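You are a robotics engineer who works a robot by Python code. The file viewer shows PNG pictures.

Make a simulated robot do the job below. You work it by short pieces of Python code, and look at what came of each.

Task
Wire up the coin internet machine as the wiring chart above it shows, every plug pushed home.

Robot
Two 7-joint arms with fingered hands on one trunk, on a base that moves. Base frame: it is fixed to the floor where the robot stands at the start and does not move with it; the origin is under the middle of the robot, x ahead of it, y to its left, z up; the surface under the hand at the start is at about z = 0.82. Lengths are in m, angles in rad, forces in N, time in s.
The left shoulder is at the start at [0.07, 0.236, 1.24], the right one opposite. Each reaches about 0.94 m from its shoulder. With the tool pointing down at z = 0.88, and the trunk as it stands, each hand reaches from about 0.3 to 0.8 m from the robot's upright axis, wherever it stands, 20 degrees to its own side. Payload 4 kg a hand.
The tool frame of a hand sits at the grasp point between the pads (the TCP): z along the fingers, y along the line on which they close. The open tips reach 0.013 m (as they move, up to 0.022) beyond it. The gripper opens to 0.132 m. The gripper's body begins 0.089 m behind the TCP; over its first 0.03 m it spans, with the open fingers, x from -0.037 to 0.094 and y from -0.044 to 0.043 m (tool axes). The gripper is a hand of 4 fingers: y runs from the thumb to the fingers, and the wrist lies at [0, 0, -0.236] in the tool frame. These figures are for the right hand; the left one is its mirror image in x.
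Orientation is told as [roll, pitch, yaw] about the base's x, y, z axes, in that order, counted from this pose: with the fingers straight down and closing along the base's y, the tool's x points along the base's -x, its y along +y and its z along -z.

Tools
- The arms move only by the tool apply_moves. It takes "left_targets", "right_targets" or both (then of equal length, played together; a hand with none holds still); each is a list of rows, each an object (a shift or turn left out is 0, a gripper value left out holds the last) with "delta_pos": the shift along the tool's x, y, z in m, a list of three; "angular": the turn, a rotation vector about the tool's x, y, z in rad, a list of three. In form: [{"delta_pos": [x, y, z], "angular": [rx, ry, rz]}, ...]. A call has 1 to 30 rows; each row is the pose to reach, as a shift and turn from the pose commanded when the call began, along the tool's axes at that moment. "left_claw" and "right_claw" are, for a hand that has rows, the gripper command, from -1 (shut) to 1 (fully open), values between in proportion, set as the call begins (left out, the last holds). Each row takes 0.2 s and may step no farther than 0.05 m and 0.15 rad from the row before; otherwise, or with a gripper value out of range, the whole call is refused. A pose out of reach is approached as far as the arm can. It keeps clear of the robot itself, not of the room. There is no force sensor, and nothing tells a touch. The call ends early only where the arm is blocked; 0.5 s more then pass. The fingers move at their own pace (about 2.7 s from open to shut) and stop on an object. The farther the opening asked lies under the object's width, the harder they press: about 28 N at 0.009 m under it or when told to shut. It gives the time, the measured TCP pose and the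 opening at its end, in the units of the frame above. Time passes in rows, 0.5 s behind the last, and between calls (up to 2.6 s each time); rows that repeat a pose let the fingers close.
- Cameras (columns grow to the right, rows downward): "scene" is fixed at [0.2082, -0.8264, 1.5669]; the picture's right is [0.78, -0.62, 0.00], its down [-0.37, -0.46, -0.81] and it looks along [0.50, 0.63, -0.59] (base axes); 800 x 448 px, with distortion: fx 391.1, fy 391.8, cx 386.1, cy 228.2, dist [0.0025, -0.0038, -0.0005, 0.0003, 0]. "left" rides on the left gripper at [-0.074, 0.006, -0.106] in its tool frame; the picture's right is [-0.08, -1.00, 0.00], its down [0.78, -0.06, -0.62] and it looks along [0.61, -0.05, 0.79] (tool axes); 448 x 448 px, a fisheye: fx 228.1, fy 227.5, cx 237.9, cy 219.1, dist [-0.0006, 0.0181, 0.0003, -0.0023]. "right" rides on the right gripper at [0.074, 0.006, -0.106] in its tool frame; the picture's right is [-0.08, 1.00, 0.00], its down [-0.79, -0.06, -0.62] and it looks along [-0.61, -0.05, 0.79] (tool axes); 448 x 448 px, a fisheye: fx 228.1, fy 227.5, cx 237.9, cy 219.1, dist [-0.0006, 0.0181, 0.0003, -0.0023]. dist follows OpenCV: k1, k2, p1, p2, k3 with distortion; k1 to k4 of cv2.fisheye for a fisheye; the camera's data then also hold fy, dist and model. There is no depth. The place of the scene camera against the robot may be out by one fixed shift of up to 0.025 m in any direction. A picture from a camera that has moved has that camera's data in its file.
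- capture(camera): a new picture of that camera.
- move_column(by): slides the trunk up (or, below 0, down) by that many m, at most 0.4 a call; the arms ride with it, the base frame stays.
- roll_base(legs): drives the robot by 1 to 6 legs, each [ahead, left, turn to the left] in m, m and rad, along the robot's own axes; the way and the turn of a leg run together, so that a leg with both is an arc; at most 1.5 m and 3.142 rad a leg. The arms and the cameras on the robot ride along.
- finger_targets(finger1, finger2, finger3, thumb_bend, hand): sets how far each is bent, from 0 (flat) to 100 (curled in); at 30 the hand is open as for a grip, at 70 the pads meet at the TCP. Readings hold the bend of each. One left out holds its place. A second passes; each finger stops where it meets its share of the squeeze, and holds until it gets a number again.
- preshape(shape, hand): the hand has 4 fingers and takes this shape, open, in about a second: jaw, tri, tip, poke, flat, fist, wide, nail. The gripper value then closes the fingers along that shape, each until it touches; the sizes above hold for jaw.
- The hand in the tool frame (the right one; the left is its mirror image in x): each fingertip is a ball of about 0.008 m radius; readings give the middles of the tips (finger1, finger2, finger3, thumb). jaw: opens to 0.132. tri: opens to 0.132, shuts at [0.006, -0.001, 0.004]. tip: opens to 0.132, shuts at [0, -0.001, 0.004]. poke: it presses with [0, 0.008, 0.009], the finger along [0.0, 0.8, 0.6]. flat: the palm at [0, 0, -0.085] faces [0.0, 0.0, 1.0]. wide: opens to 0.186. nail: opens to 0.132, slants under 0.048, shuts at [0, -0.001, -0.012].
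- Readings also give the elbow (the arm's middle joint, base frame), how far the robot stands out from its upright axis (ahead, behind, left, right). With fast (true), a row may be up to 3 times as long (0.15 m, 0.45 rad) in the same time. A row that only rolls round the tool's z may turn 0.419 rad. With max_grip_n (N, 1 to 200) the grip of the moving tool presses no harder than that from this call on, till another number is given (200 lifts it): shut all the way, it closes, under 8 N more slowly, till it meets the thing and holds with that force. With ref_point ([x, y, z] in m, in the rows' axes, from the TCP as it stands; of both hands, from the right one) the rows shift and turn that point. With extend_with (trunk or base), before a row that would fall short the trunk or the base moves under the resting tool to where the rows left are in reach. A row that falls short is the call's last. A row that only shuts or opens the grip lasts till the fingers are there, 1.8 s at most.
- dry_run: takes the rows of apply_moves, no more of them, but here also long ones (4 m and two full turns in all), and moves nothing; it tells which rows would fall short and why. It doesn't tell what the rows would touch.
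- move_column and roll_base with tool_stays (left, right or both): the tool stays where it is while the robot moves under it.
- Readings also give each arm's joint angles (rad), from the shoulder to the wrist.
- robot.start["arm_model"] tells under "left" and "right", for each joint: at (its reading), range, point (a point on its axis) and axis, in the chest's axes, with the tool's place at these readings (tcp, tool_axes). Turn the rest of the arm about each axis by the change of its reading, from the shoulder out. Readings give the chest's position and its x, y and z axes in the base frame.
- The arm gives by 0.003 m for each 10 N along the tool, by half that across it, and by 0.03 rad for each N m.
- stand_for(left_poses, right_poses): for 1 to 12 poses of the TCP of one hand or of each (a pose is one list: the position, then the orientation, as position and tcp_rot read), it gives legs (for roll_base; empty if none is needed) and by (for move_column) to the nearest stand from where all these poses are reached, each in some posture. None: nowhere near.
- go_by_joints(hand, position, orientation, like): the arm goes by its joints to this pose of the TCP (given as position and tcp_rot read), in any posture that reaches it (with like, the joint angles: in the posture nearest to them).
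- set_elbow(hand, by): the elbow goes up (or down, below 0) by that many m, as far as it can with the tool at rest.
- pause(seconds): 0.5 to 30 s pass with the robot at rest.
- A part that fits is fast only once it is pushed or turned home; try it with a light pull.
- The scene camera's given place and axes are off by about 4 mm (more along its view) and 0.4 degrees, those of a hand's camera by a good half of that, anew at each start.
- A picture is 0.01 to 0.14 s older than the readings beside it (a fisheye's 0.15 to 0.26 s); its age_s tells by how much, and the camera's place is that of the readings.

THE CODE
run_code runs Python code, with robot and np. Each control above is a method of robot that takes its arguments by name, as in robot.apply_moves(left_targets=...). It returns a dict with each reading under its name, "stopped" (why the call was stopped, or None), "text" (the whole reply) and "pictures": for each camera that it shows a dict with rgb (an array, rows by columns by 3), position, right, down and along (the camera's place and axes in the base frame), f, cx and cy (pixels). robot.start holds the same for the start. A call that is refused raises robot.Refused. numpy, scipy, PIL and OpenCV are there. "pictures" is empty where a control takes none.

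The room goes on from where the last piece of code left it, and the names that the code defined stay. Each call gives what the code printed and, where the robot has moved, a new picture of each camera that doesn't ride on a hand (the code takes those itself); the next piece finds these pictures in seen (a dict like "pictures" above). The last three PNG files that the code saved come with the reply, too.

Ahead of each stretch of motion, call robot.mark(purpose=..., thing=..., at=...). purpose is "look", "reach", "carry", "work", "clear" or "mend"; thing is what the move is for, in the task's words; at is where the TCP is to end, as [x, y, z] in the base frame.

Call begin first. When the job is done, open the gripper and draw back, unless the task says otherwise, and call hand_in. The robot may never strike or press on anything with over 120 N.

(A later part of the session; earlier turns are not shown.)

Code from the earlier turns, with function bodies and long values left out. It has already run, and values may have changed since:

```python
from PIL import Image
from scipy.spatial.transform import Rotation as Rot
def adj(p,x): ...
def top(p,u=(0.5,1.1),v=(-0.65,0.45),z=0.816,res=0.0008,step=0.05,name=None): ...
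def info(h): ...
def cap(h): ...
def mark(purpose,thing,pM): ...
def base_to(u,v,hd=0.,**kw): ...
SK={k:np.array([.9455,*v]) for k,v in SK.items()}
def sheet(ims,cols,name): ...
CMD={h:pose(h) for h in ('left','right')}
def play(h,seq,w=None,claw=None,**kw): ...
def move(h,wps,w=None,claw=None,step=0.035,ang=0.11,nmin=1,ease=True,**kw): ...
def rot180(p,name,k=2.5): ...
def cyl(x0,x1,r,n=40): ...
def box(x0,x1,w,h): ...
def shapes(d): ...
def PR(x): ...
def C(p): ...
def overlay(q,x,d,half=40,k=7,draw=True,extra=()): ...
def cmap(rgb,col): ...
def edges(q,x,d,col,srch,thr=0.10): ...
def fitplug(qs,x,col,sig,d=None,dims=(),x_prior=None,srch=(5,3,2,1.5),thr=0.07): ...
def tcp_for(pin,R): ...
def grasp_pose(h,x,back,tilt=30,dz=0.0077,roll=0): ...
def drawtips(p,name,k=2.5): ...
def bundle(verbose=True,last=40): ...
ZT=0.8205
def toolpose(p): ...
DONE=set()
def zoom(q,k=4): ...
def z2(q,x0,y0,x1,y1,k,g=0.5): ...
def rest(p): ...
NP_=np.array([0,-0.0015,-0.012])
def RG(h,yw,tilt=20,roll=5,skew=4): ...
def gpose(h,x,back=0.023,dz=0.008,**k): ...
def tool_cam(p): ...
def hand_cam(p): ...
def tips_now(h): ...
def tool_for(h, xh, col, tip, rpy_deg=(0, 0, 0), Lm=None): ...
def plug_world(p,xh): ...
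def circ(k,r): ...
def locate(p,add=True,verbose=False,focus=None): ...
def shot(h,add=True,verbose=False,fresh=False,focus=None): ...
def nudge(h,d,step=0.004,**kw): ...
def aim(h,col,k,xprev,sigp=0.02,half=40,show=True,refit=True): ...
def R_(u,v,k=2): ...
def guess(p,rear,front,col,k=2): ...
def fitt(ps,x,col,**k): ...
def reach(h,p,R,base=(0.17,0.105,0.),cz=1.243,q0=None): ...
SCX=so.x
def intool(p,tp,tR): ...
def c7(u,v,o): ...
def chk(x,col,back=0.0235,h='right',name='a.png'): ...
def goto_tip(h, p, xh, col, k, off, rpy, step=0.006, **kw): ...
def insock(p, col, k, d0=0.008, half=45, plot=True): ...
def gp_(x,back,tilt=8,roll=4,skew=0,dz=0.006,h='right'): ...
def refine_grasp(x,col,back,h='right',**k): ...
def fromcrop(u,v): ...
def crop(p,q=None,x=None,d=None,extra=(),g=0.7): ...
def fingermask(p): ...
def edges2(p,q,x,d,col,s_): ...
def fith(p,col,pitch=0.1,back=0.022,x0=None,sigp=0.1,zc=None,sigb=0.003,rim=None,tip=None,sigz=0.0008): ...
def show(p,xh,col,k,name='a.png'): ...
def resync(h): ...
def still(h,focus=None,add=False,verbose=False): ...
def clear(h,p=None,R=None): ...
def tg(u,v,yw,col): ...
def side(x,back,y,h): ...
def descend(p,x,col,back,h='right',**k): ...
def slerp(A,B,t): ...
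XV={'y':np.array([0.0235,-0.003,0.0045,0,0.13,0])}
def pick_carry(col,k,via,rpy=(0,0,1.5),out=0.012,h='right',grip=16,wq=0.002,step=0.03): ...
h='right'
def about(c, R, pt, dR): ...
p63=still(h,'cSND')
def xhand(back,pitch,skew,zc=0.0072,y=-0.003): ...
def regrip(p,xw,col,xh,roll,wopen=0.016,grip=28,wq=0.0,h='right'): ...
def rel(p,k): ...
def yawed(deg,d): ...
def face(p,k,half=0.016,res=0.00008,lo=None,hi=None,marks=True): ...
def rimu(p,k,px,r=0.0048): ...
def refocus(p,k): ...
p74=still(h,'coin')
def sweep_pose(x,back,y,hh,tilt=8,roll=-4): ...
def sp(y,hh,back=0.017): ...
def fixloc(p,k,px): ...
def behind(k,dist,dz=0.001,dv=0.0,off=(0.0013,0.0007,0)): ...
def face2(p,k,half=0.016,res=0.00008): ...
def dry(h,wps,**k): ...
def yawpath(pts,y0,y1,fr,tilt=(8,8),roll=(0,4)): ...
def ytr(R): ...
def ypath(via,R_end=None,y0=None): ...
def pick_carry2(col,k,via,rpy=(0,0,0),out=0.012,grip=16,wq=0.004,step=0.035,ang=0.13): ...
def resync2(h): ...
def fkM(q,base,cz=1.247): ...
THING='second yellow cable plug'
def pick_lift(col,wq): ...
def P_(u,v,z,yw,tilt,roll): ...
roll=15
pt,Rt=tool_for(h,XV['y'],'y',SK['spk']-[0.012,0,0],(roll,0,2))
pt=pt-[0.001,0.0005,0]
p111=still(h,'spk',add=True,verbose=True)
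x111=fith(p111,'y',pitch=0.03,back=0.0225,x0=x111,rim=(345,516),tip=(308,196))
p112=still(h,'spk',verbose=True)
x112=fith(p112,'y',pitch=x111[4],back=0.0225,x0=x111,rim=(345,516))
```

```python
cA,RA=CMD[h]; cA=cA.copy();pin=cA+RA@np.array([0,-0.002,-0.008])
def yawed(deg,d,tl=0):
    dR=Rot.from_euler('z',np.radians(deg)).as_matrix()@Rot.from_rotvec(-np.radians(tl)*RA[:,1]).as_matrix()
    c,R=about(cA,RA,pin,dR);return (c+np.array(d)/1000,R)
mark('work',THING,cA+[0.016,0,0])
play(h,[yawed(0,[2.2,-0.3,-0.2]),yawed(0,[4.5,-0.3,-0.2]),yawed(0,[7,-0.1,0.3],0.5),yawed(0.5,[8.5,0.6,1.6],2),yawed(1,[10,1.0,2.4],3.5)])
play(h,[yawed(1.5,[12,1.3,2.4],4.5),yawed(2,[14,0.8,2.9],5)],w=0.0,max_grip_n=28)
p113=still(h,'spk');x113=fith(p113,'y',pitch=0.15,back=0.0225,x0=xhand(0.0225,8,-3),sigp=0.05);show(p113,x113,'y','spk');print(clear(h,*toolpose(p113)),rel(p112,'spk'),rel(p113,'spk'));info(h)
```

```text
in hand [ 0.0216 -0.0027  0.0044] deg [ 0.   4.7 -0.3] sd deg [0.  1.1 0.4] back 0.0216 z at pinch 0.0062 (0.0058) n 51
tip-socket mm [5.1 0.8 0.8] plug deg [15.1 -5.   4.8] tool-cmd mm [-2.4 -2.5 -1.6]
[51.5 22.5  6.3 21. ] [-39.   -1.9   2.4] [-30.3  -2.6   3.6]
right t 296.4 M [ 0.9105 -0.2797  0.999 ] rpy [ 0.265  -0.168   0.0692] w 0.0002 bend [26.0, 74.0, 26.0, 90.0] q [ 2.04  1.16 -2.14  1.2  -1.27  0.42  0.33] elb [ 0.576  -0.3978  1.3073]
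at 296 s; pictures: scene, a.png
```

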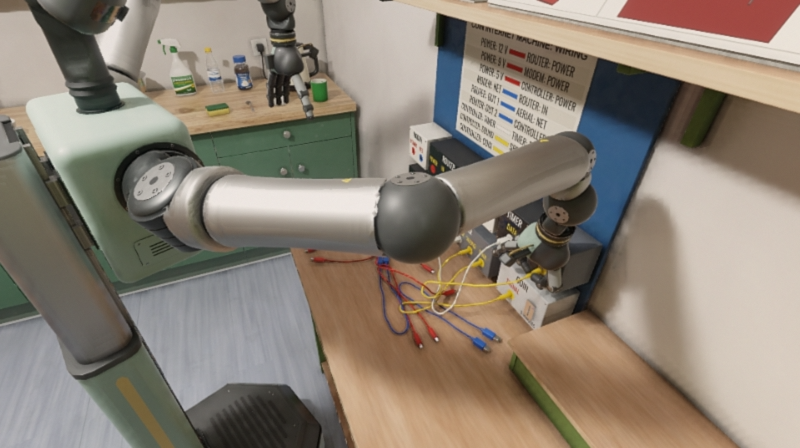

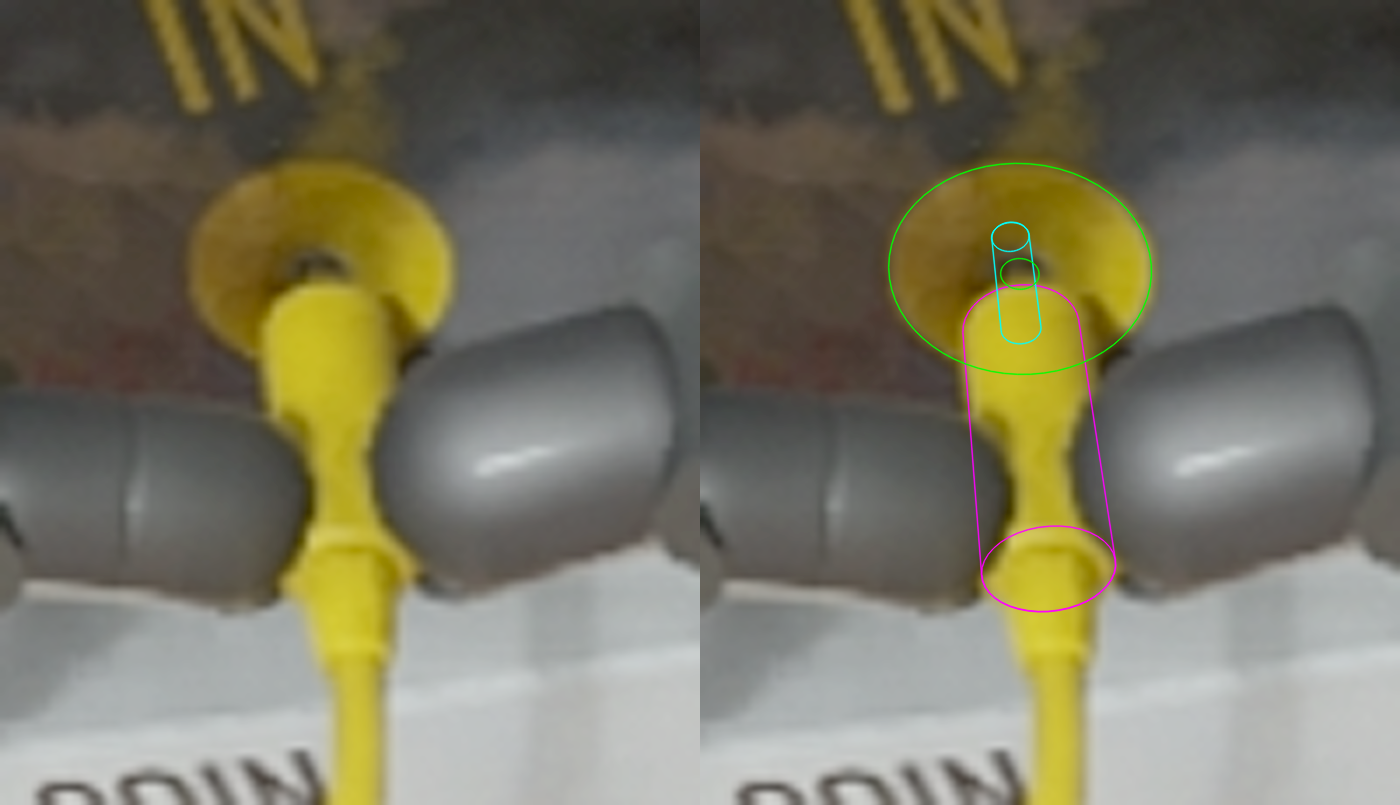

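```python
play(h,[yawed(2,[11,1.5,3.6],5),yawed(2,[10,2.4,5.0],5)],max_grip_n=20)
p114=still(h,'spk');x114=fith(p114,'y',pitch=0.15,back=0.0216,x0=x113,sigp=0.05);show(p114,x114,'y','spk');print(clear(h,*toolpose(p114)),rel(p114,'spk'));info(h)
```

```text
in hand [ 0.0213 -0.0043  0.0031] deg [-0.   7.4 -2.7] sd deg [0.  1.1 0.4] back 0.0216 z at pinch 0.0059 (0.0058) n 47
tip-socket mm [5.1 0.7 0.4] plug deg [15.4 -1.8  3.2] tool-cmd mm [ 1.5 -2.6 -1.6]
[51.2 22.7  6.4 21.2] [-30.4  -1.1   5.6]
right t 297.7 M [ 0.9105 -0.2803  1.0012] rpy [ 0.265  -0.168   0.0662] w 0.0 bend [27.0, 74.0, 26.0, 89.0] q [ 2.05  1.17 -2.13  1.22 -1.27  0.41  0.34] elb [ 0.572  -0.3995  1.3057]
at 298 s; pictures: scene, a.png
```

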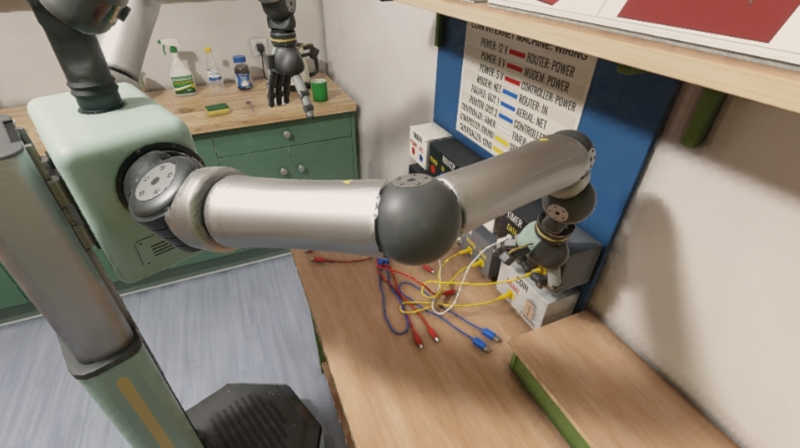

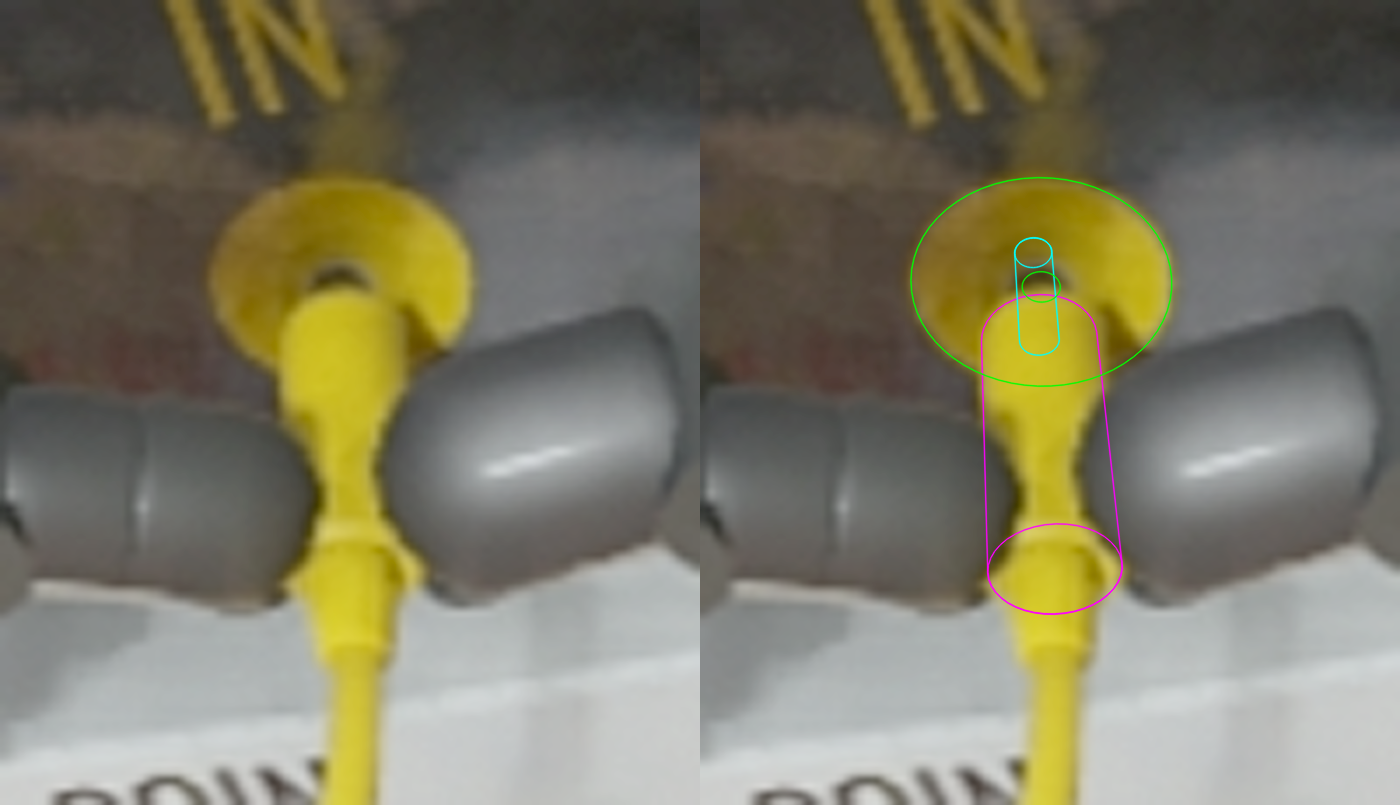

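```python
play(h,[yawed(2,[12,1.6,4.2],5),yawed(2.5,[14.5,1.8,4.5],5),yawed(3,[17,1.3,4.0],5),yawed(3.5,[19,1.9,4.6],5),yawed(4,[21,1.5,4.2],5)],max_grip_n=28)
p115=still(h,'spk');x115=fith(p115,'y',pitch=0.15,back=0.0216,x0=x114,sigp=0.05);show(p115,x115,'y','spk');print(clear(h,*toolpose(p115)),rel(p115,'spk'));info(h)
```

```text
in hand [ 0.0181 -0.0044  0.0035] deg [ 0.   7.6 -4.2] sd deg [0.  1.1 0.4] back 0.0184 z at pinch 0.0059 (0.0058) n 49
tip-socket mm [7.3 0.5 0.1] plug deg [15.8 -1.   3.6] tool-cmd mm [-4.1 -2.2 -0.7]
[48.4 17.5  3.4 15.4] [-25.   -1.6   5.7]
right t 299.7 M [ 0.9158 -0.2811  1.0012] rpy [ 0.268  -0.164   0.0982] w 0.0 bend [26.0, 75.0, 26.0, 90.0] q [ 2.08  1.12 -2.22  1.15 -1.24  0.49  0.3 ] elb [ 0.582  -0.3874  1.3127]
at 300 s; pictures: scene, a.png
```

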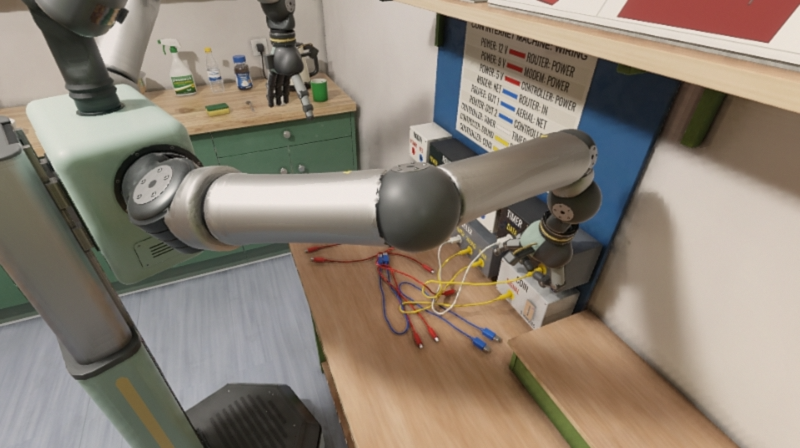

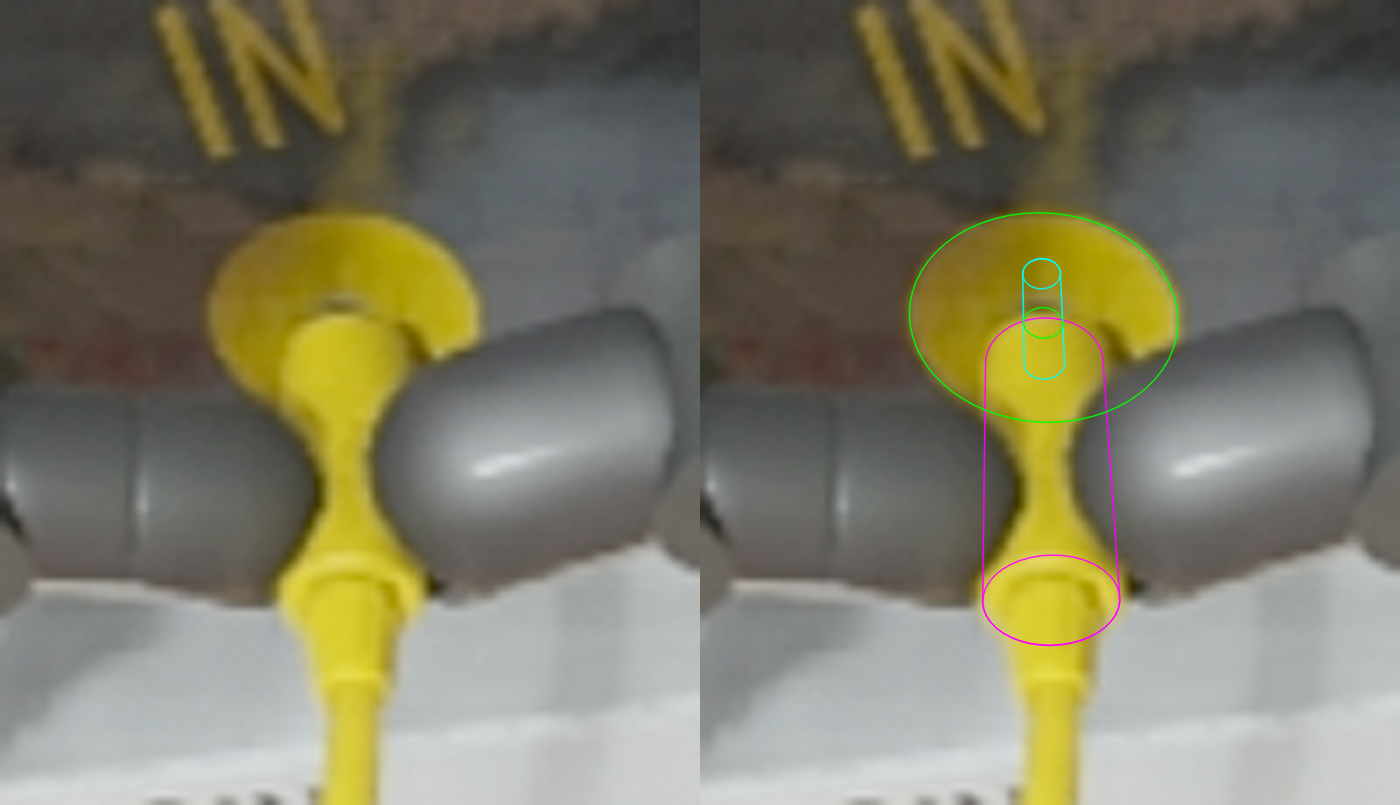

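```python
mark('mend',THING,CMD[h][0]-[0.014,0,0])
play(h,[yawed(4,[17,1.0,3.8],5),yawed(4,[14.3,0.6,3.4],5)])
play(h,[CMD[h]],w=0.016)
play(h,[yawed(4.5,[10.5,1.0,2.8],5),yawed(5,[7.3,1.4,2.4],5)])
p116=still(h,'spk');xc=insock(p116,'y','spk',d0=0.006);print(rel(p116,'spk'),(toolpose(p116)[0]-CMD[h][0])*1000)
```

```text
spk gap mm 5.8 (sd 0.5) pitch -1.0 (sd 1.0) yaw -0.5 n 105
[-32.7   0.7   6. ] [1.8673 0.3144 1.3784]
at 303 s; pictures: scene, a.png
```

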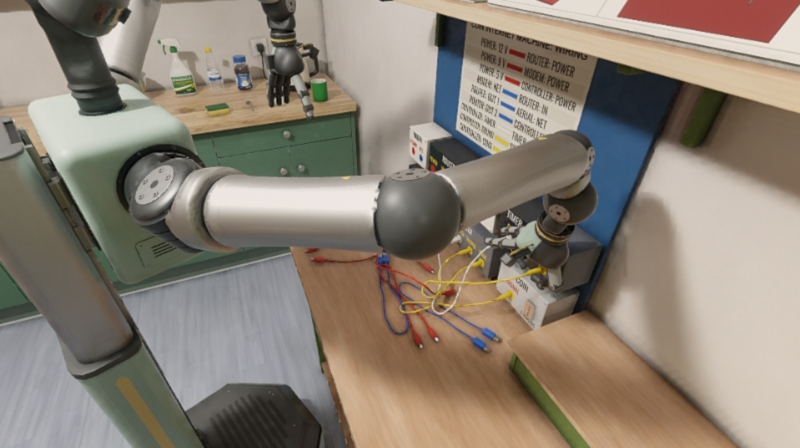

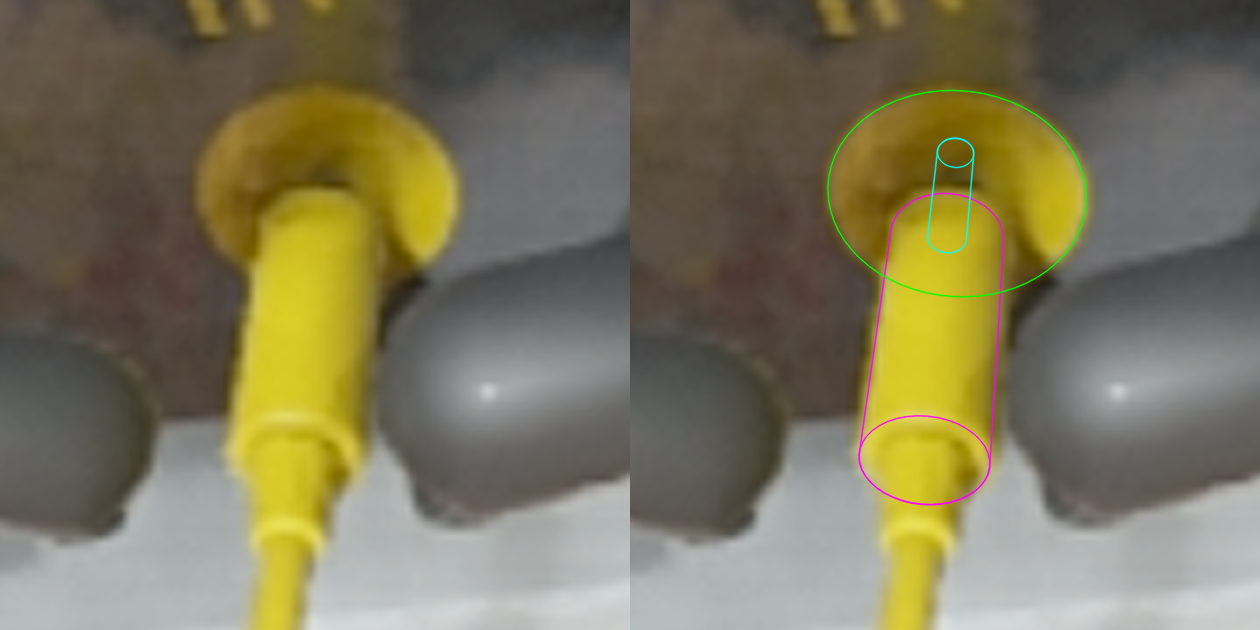

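```python
nudge(h,[0.0012,-0.001,-0.0022])
play(h,[CMD[h]],w=0.0,max_grip_n=28)
cA,RA=CMD[h]; cA=cA.copy();pin=cA+RA@NP_
mark('work',THING,cA+[0.007,0,0])
play(h,[yawed(0,[2.5,0.3,0]),yawed(0.3,[5,0.8,0.4]),yawed(0.6,[7,0.3,1.0]),yawed(0.9,[9,-0.1,0.5]),yawed(1.2,[11,0.5,0.2]),yawed(1.5,[13,0.5,0.7])])
p117=still(h,'spk');x117=fith(p117,'y',pitch=0.16,back=0.025,x0=xhand(0.025,9,-5),sigp=0.03);show(p117,x117,'y','spk','b.png');print(clear(h,*toolpose(p117)),rel(p117,'spk'));info(h)
sheet([face(p63,'cSND'),face(p74,'coin'),face(p117,'spk')],3,'a.png')
```

```text
in hand [ 0.0268 -0.0053  0.0029] deg [ 0.  10.2 -8.2] sd deg [0.  1.6 1.2] back 0.0276 z at pinch 0.0078 (0.0082) n 39
tip-socket mm [14.9  1.7 -2.4] plug deg [16.3  2.3  3.1] tool-cmd mm [-5.7 -1.7  0.1]
[55.5 19.9  7.8 16.5] [-26.1  -1.7   3.2]
right t 307.1 M [ 0.9145 -0.2802  0.9996] rpy [ 0.265  -0.169   0.1462] w 0.0032 bend [17.0, 74.0, 27.0, 90.0] q [ 2.07  1.11 -2.22  1.14 -1.24  0.5   0.25] elb [ 0.5841 -0.384   1.3172]
cSND cam rel [-118.    4.   78.]
coin cam rel [-115.  -20.   84.]
spk cam rel [-111.  -32.   82.]
at 307 s; pictures: scene, b.png, a.png
```

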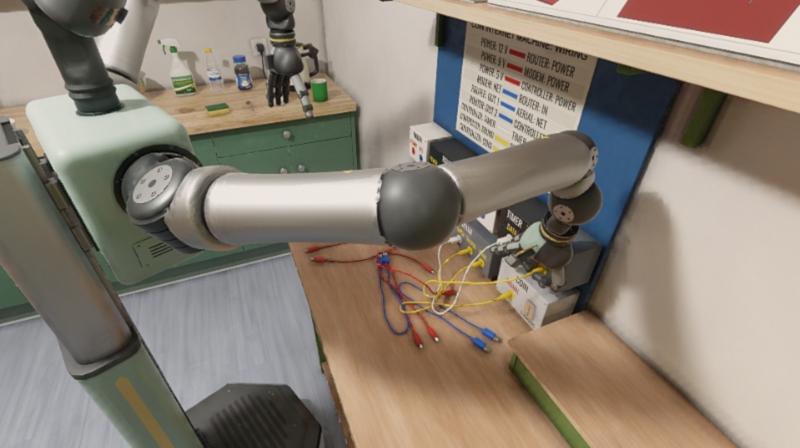

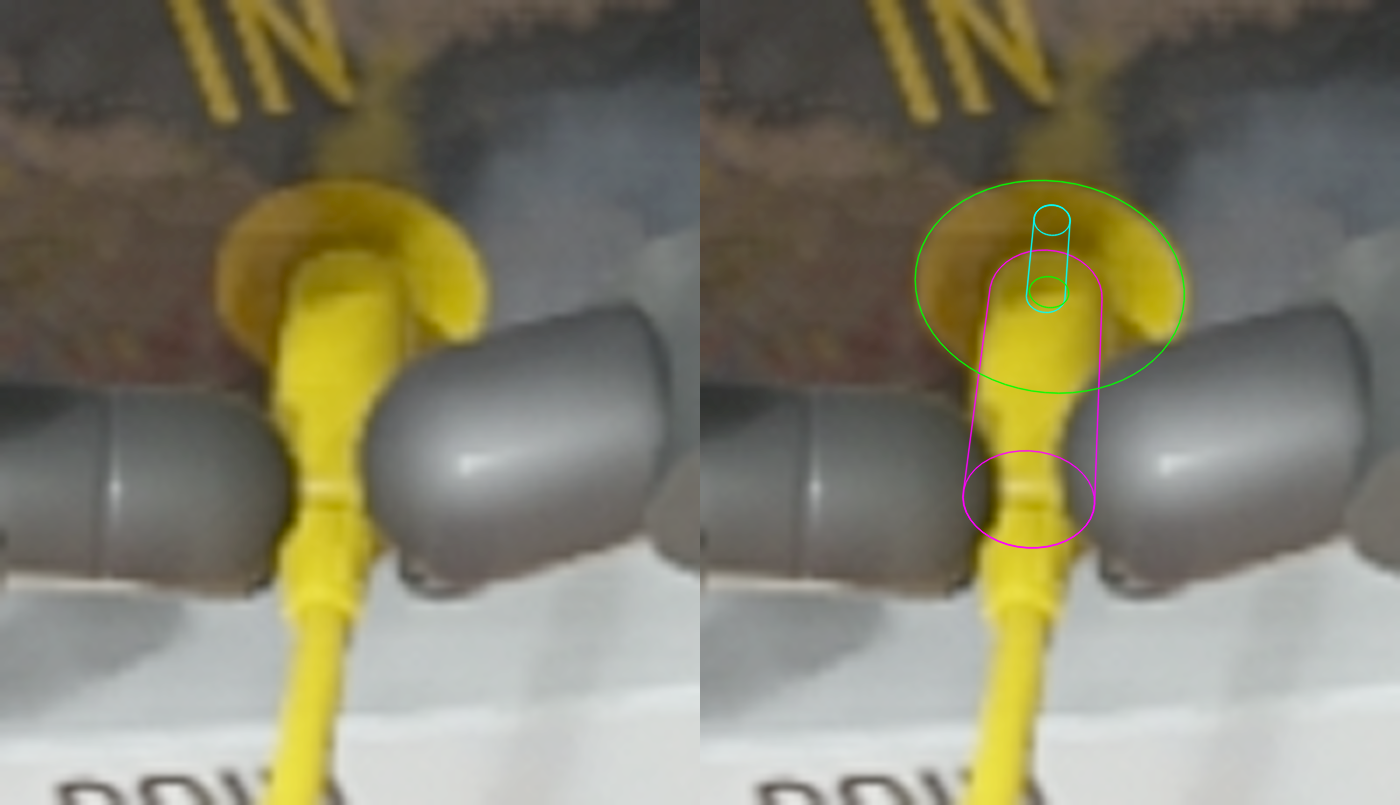

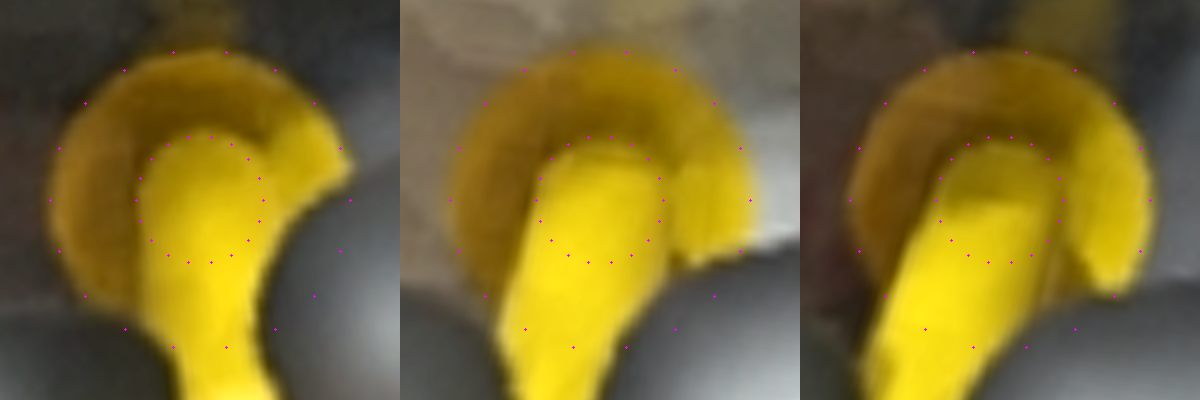

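```python
play(h,[yawed(1.5,[15,1.2,1.2]),yawed(1.5,[17,0.8,1.9]),yawed(1.5,[18.5,1.5,1.2])])
p118=still(h,'spk');x118=fith(p118,'y',pitch=0.16,back=0.025,x0=xhand(0.025,7,-7),sigp=0.03,rim=(330,486));show(p118,x118,'y','spk','b.png');print(clear(h,*toolpose(p118)),rel(p118,'spk'));info(h)
sheet([face(p63,'cSND'),face(p117,'spk'),face(p118,'spk')],3,'a.png')
```

```text
in hand [ 0.0235 -0.0045  0.0024] deg [-0.  11.  -6.4] sd deg [0.  0.6 0.8] back 0.0241 z at pinch 0.0070 (0.0075) n 36
tip-socket mm [15.6  2.6 -3.3] plug deg [16.   2.8  5. ] tool-cmd mm [-7.  -2.7 -0.3]
[51.3 15.8  3.5 12.4] [-21.9  -1.7   3.4]
right t 308.6 M [ 0.9173 -0.2803  0.9982] rpy [ 0.265  -0.164   0.1432] w 0.0032 bend [16.0, 74.0, 27.0, 90.0] q [ 2.05  1.09 -2.22  1.1  -1.24  0.52  0.24] elb [ 0.5868 -0.3829  1.3149]
cSND cam rel [-118.    4.   78.]
spk cam rel [-111.  -32.   82.]
spk cam rel [-107.  -32.   82.]
at 309 s; pictures: scene, b.png, a.png
```

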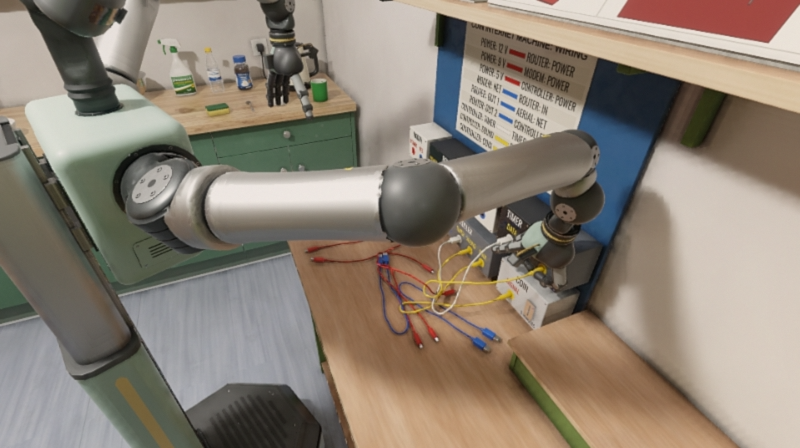

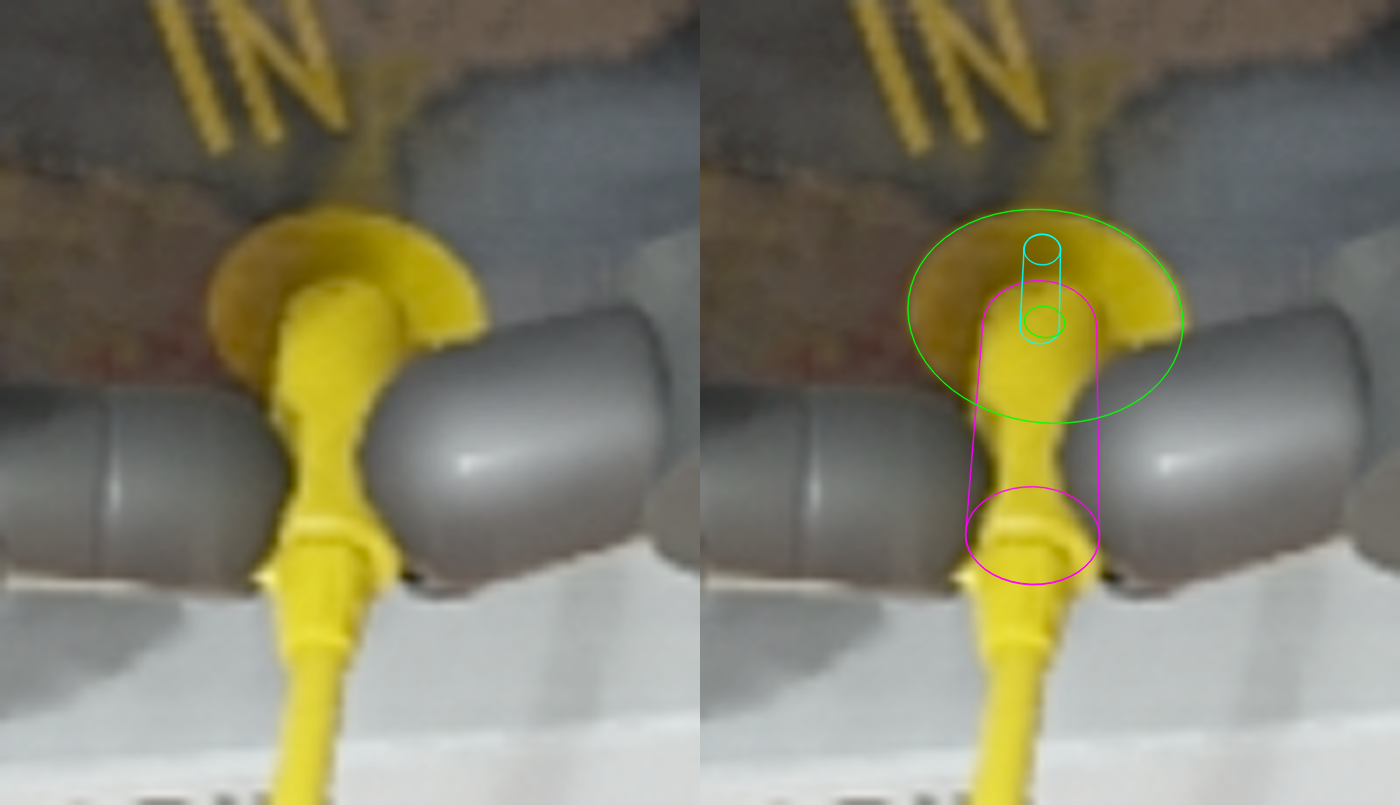

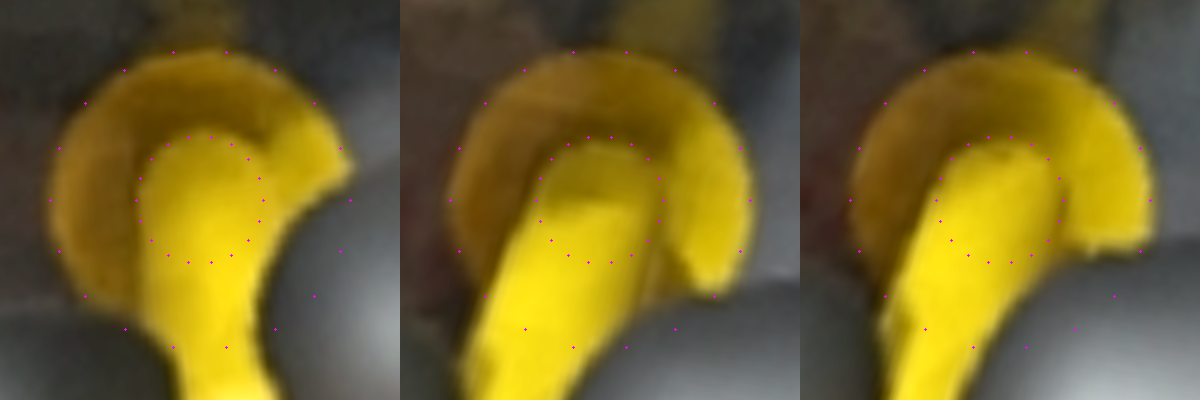

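```python
play(h,[yawed(1.5,[13,0.3,0.8]),yawed(1.5,[8.3,-0.6,0.6])])
p119=still(h,'spk');print(rel(p119,'spk'),(toolpose(p119)[0]-CMD[h][0])*1000)
cA,RA=CMD[h]; cA=cA.copy()
pv=np.array([0.72,-0.22,1.03])
mark('clear',THING,pv)
play(h,[(cA+[0.001,0,0],RA)],w=0.018)
DONE.add('spk')
move(h,[(cA+[-0.004,-0.004,0.022],None),P_(0.85,-0.275,1.05,3,10,14),P_(*pv,-10,5,10)],step=0.03,w=0.03)
p120=still(h,add=True,verbose=True);rot180(p120,'a.png',2);info(h)
sheet([face(p118,'spk'),face(p119,'spk')],2,'b.png')
top(C(p120),u=(0.55,0.96),v=(-0.40,0.38),z=ZT+0.004,res=0.0006,name='c.png');
```

```text
[-22.5  -1.3   3.6] [ 2.6498 -0.1597  0.6012]
rings [] n [0. 0. 0. 0. 0. 0.]
right t 313.1 M [ 0.772  -0.2454  1.0444] rpy [ 0.204  -0.113  -0.1098] w 0.0299 bend [4.0, 66.0, 0.0, 50.0] q [ 2.75  1.4  -2.56  1.9  -1.47  0.25  0.9 ] elb [ 0.4924 -0.4635  1.3071]
spk cam rel [-107.  -32.   82.]
spk cam rel [-108.  -32.   82.]
at 313 s; pictures: scene, a.png, b.png, c.png
```

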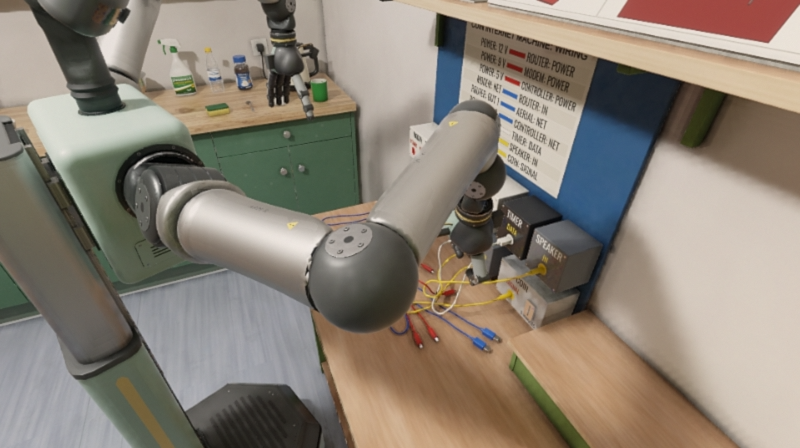

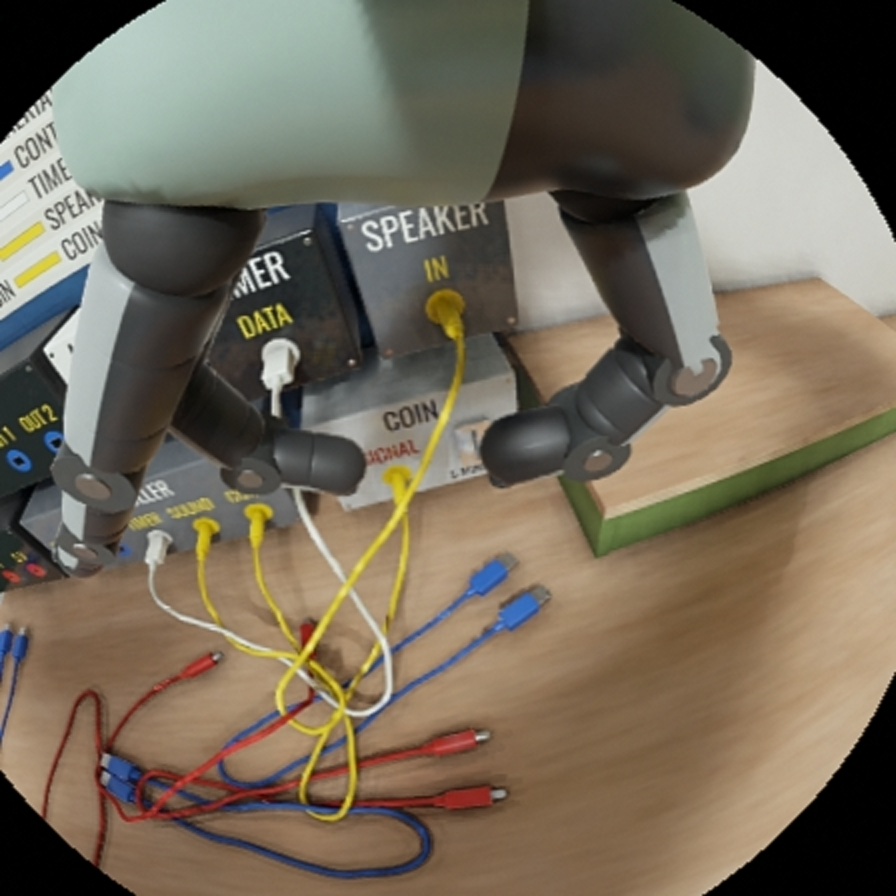

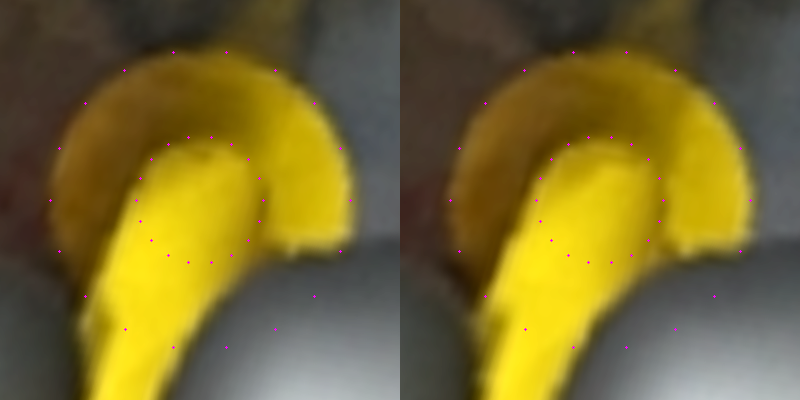

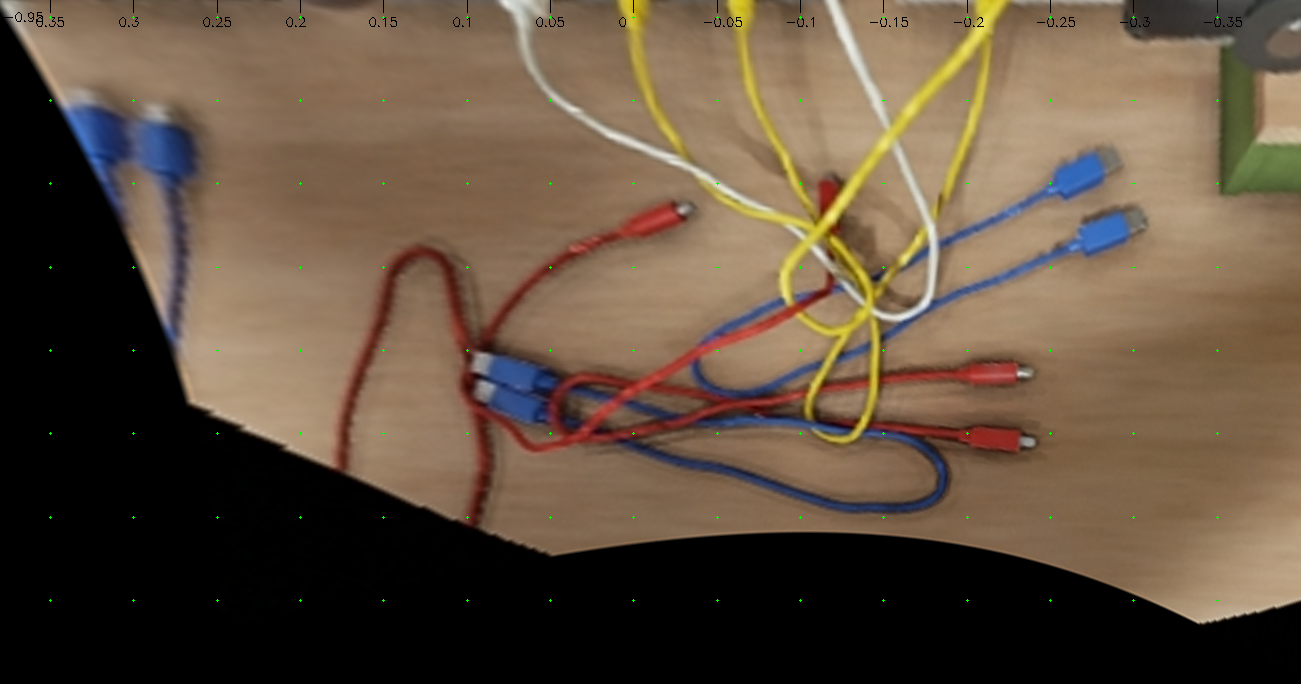

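```python
resync2(h)
ps=[cap(h)['rgb'].astype(float) for i in range(8)];pm=dict(p120);pm['rgb']=np.mean(ps,0).astype(np.uint8)
Image.fromarray(z2(pm,90,290,230,425,9,0.8)).save('a.png');Image.fromarray(z2(pm,10,320,130,440,10,0.8)).save('b.png')
sc=adj(cap('scene'),SCX)
```

```text
at 313 s; pictures: scene, a.png, b.png
```

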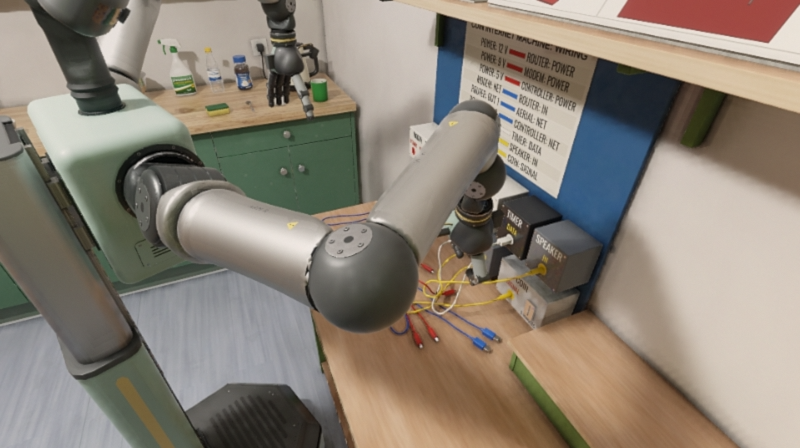

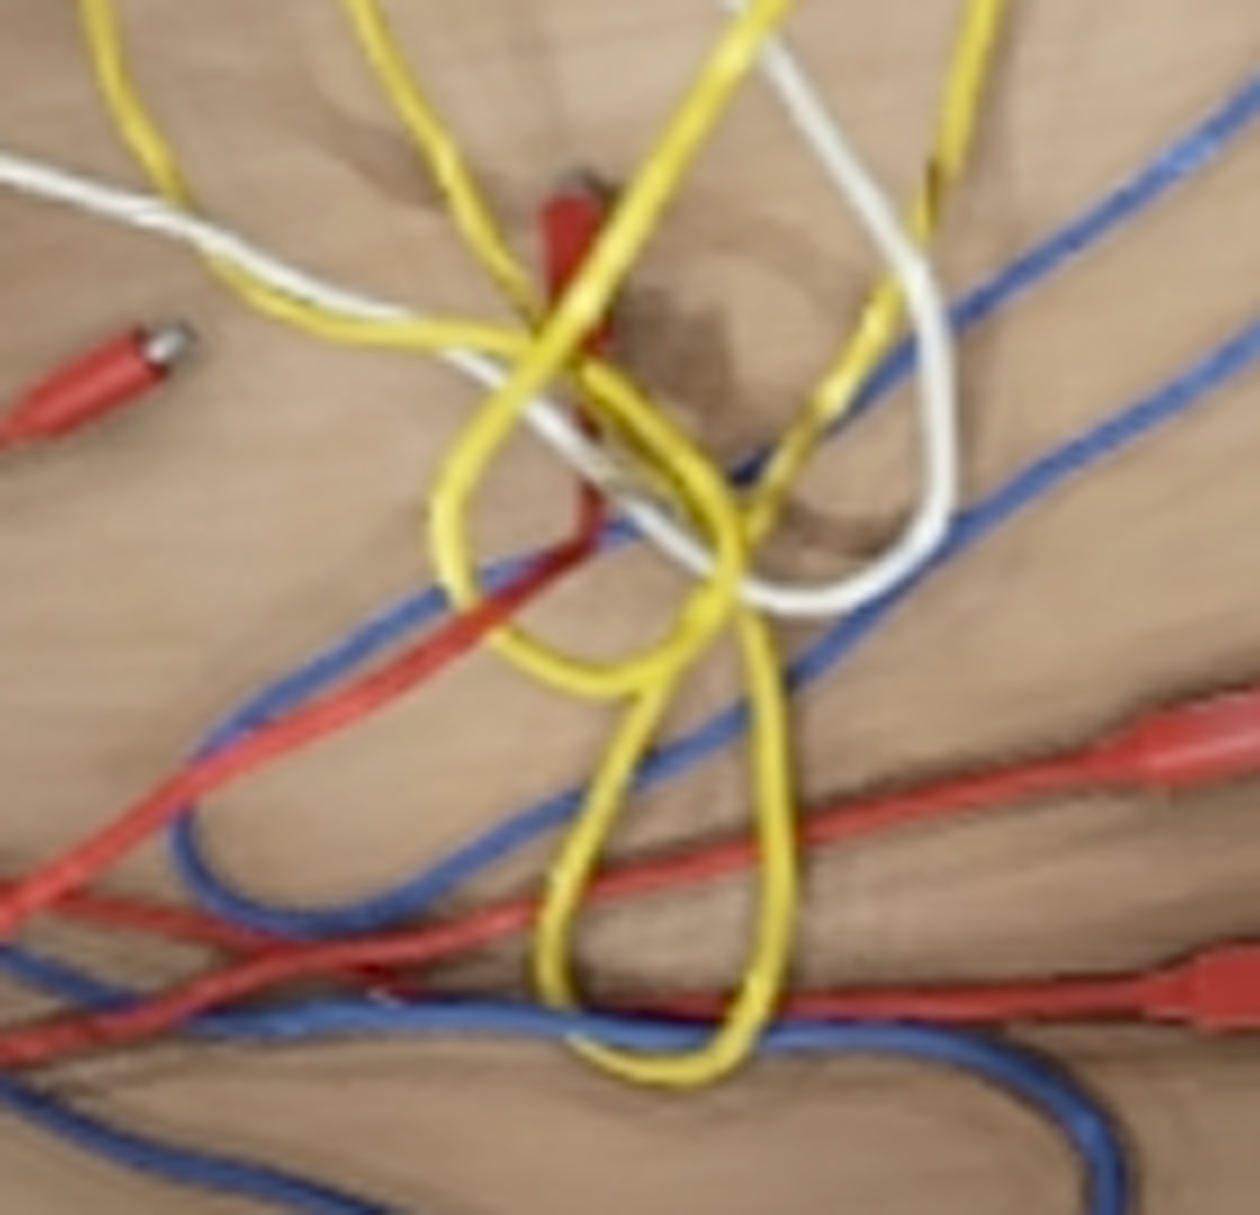

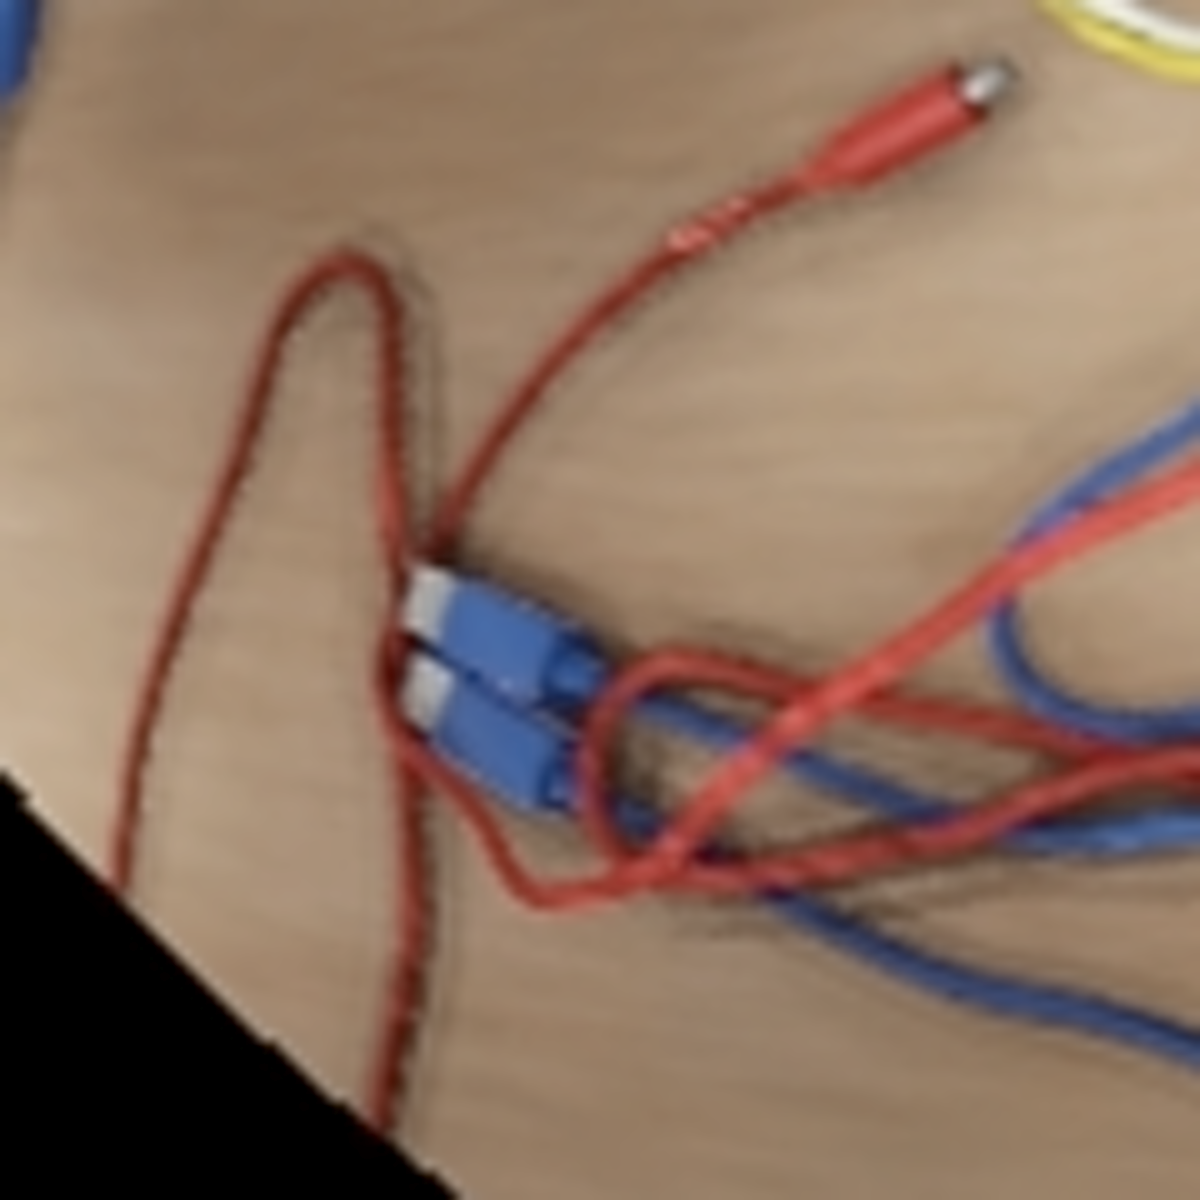

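```python
wps=[P_(0.765,-0.15,1.03,-20,8,13),P_(0.735,-0.05,0.98,-45,8,15),P_(0.725,-0.015,0.92,-60,8,15)]
dry(h,wps)
```

```text
11 every row is in reach
right fingertips at the last pose, as now bent (base frame): [[0.779, -0.164, 0.95], [0.713, -0.204, 0.936], [0.792, -0.207, 0.961], [0.667, -0.215, 0.926]]
at 313 s; pictures: scene
```

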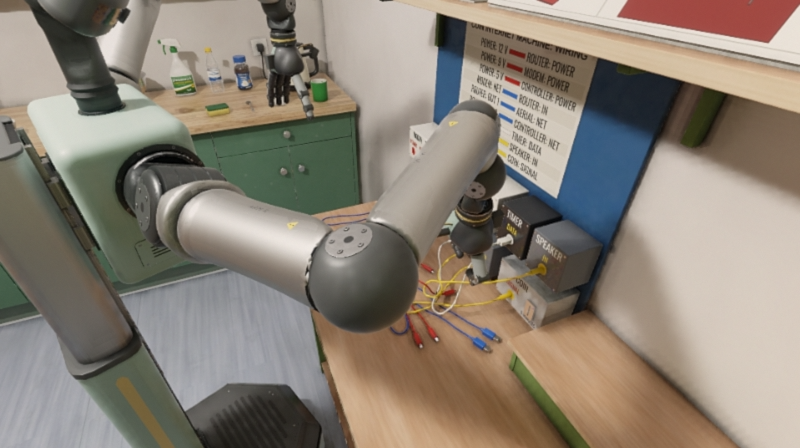

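```python
THING='red cable caught under the plugged cords'
mark('mend',THING,wps[-1][0])
move(h,wps,w=0.024)
p121=still(h,add=True,verbose=True);rot180(p121,'a.png',2);info(h);print((toolpose(p121)[0]-CMD[h][0])*1000)
sc=adj(cap('scene'),SCX)
```

```text
rings [('aer', 45, 0.012), ('cPOW', 59, 0.012)] n [ 0.0011 -0.0021 -0.0001  0.0001 -0.0006 -0.0025]
right t 316.5 M [ 0.7238 -0.0152  0.9197] rpy [ 0.262  -0.138  -1.0828] w 0.0237 bend [4.0, 68.0, 2.0, 51.0] q [ 1.99  0.73 -2.19  2.17 -1.17 -0.22  2.79] elb [ 0.6463 -0.2698  1.343 ]
[ 1.3204 -2.0448 -0.7257]
at 317 s; pictures: scene, a.png
```

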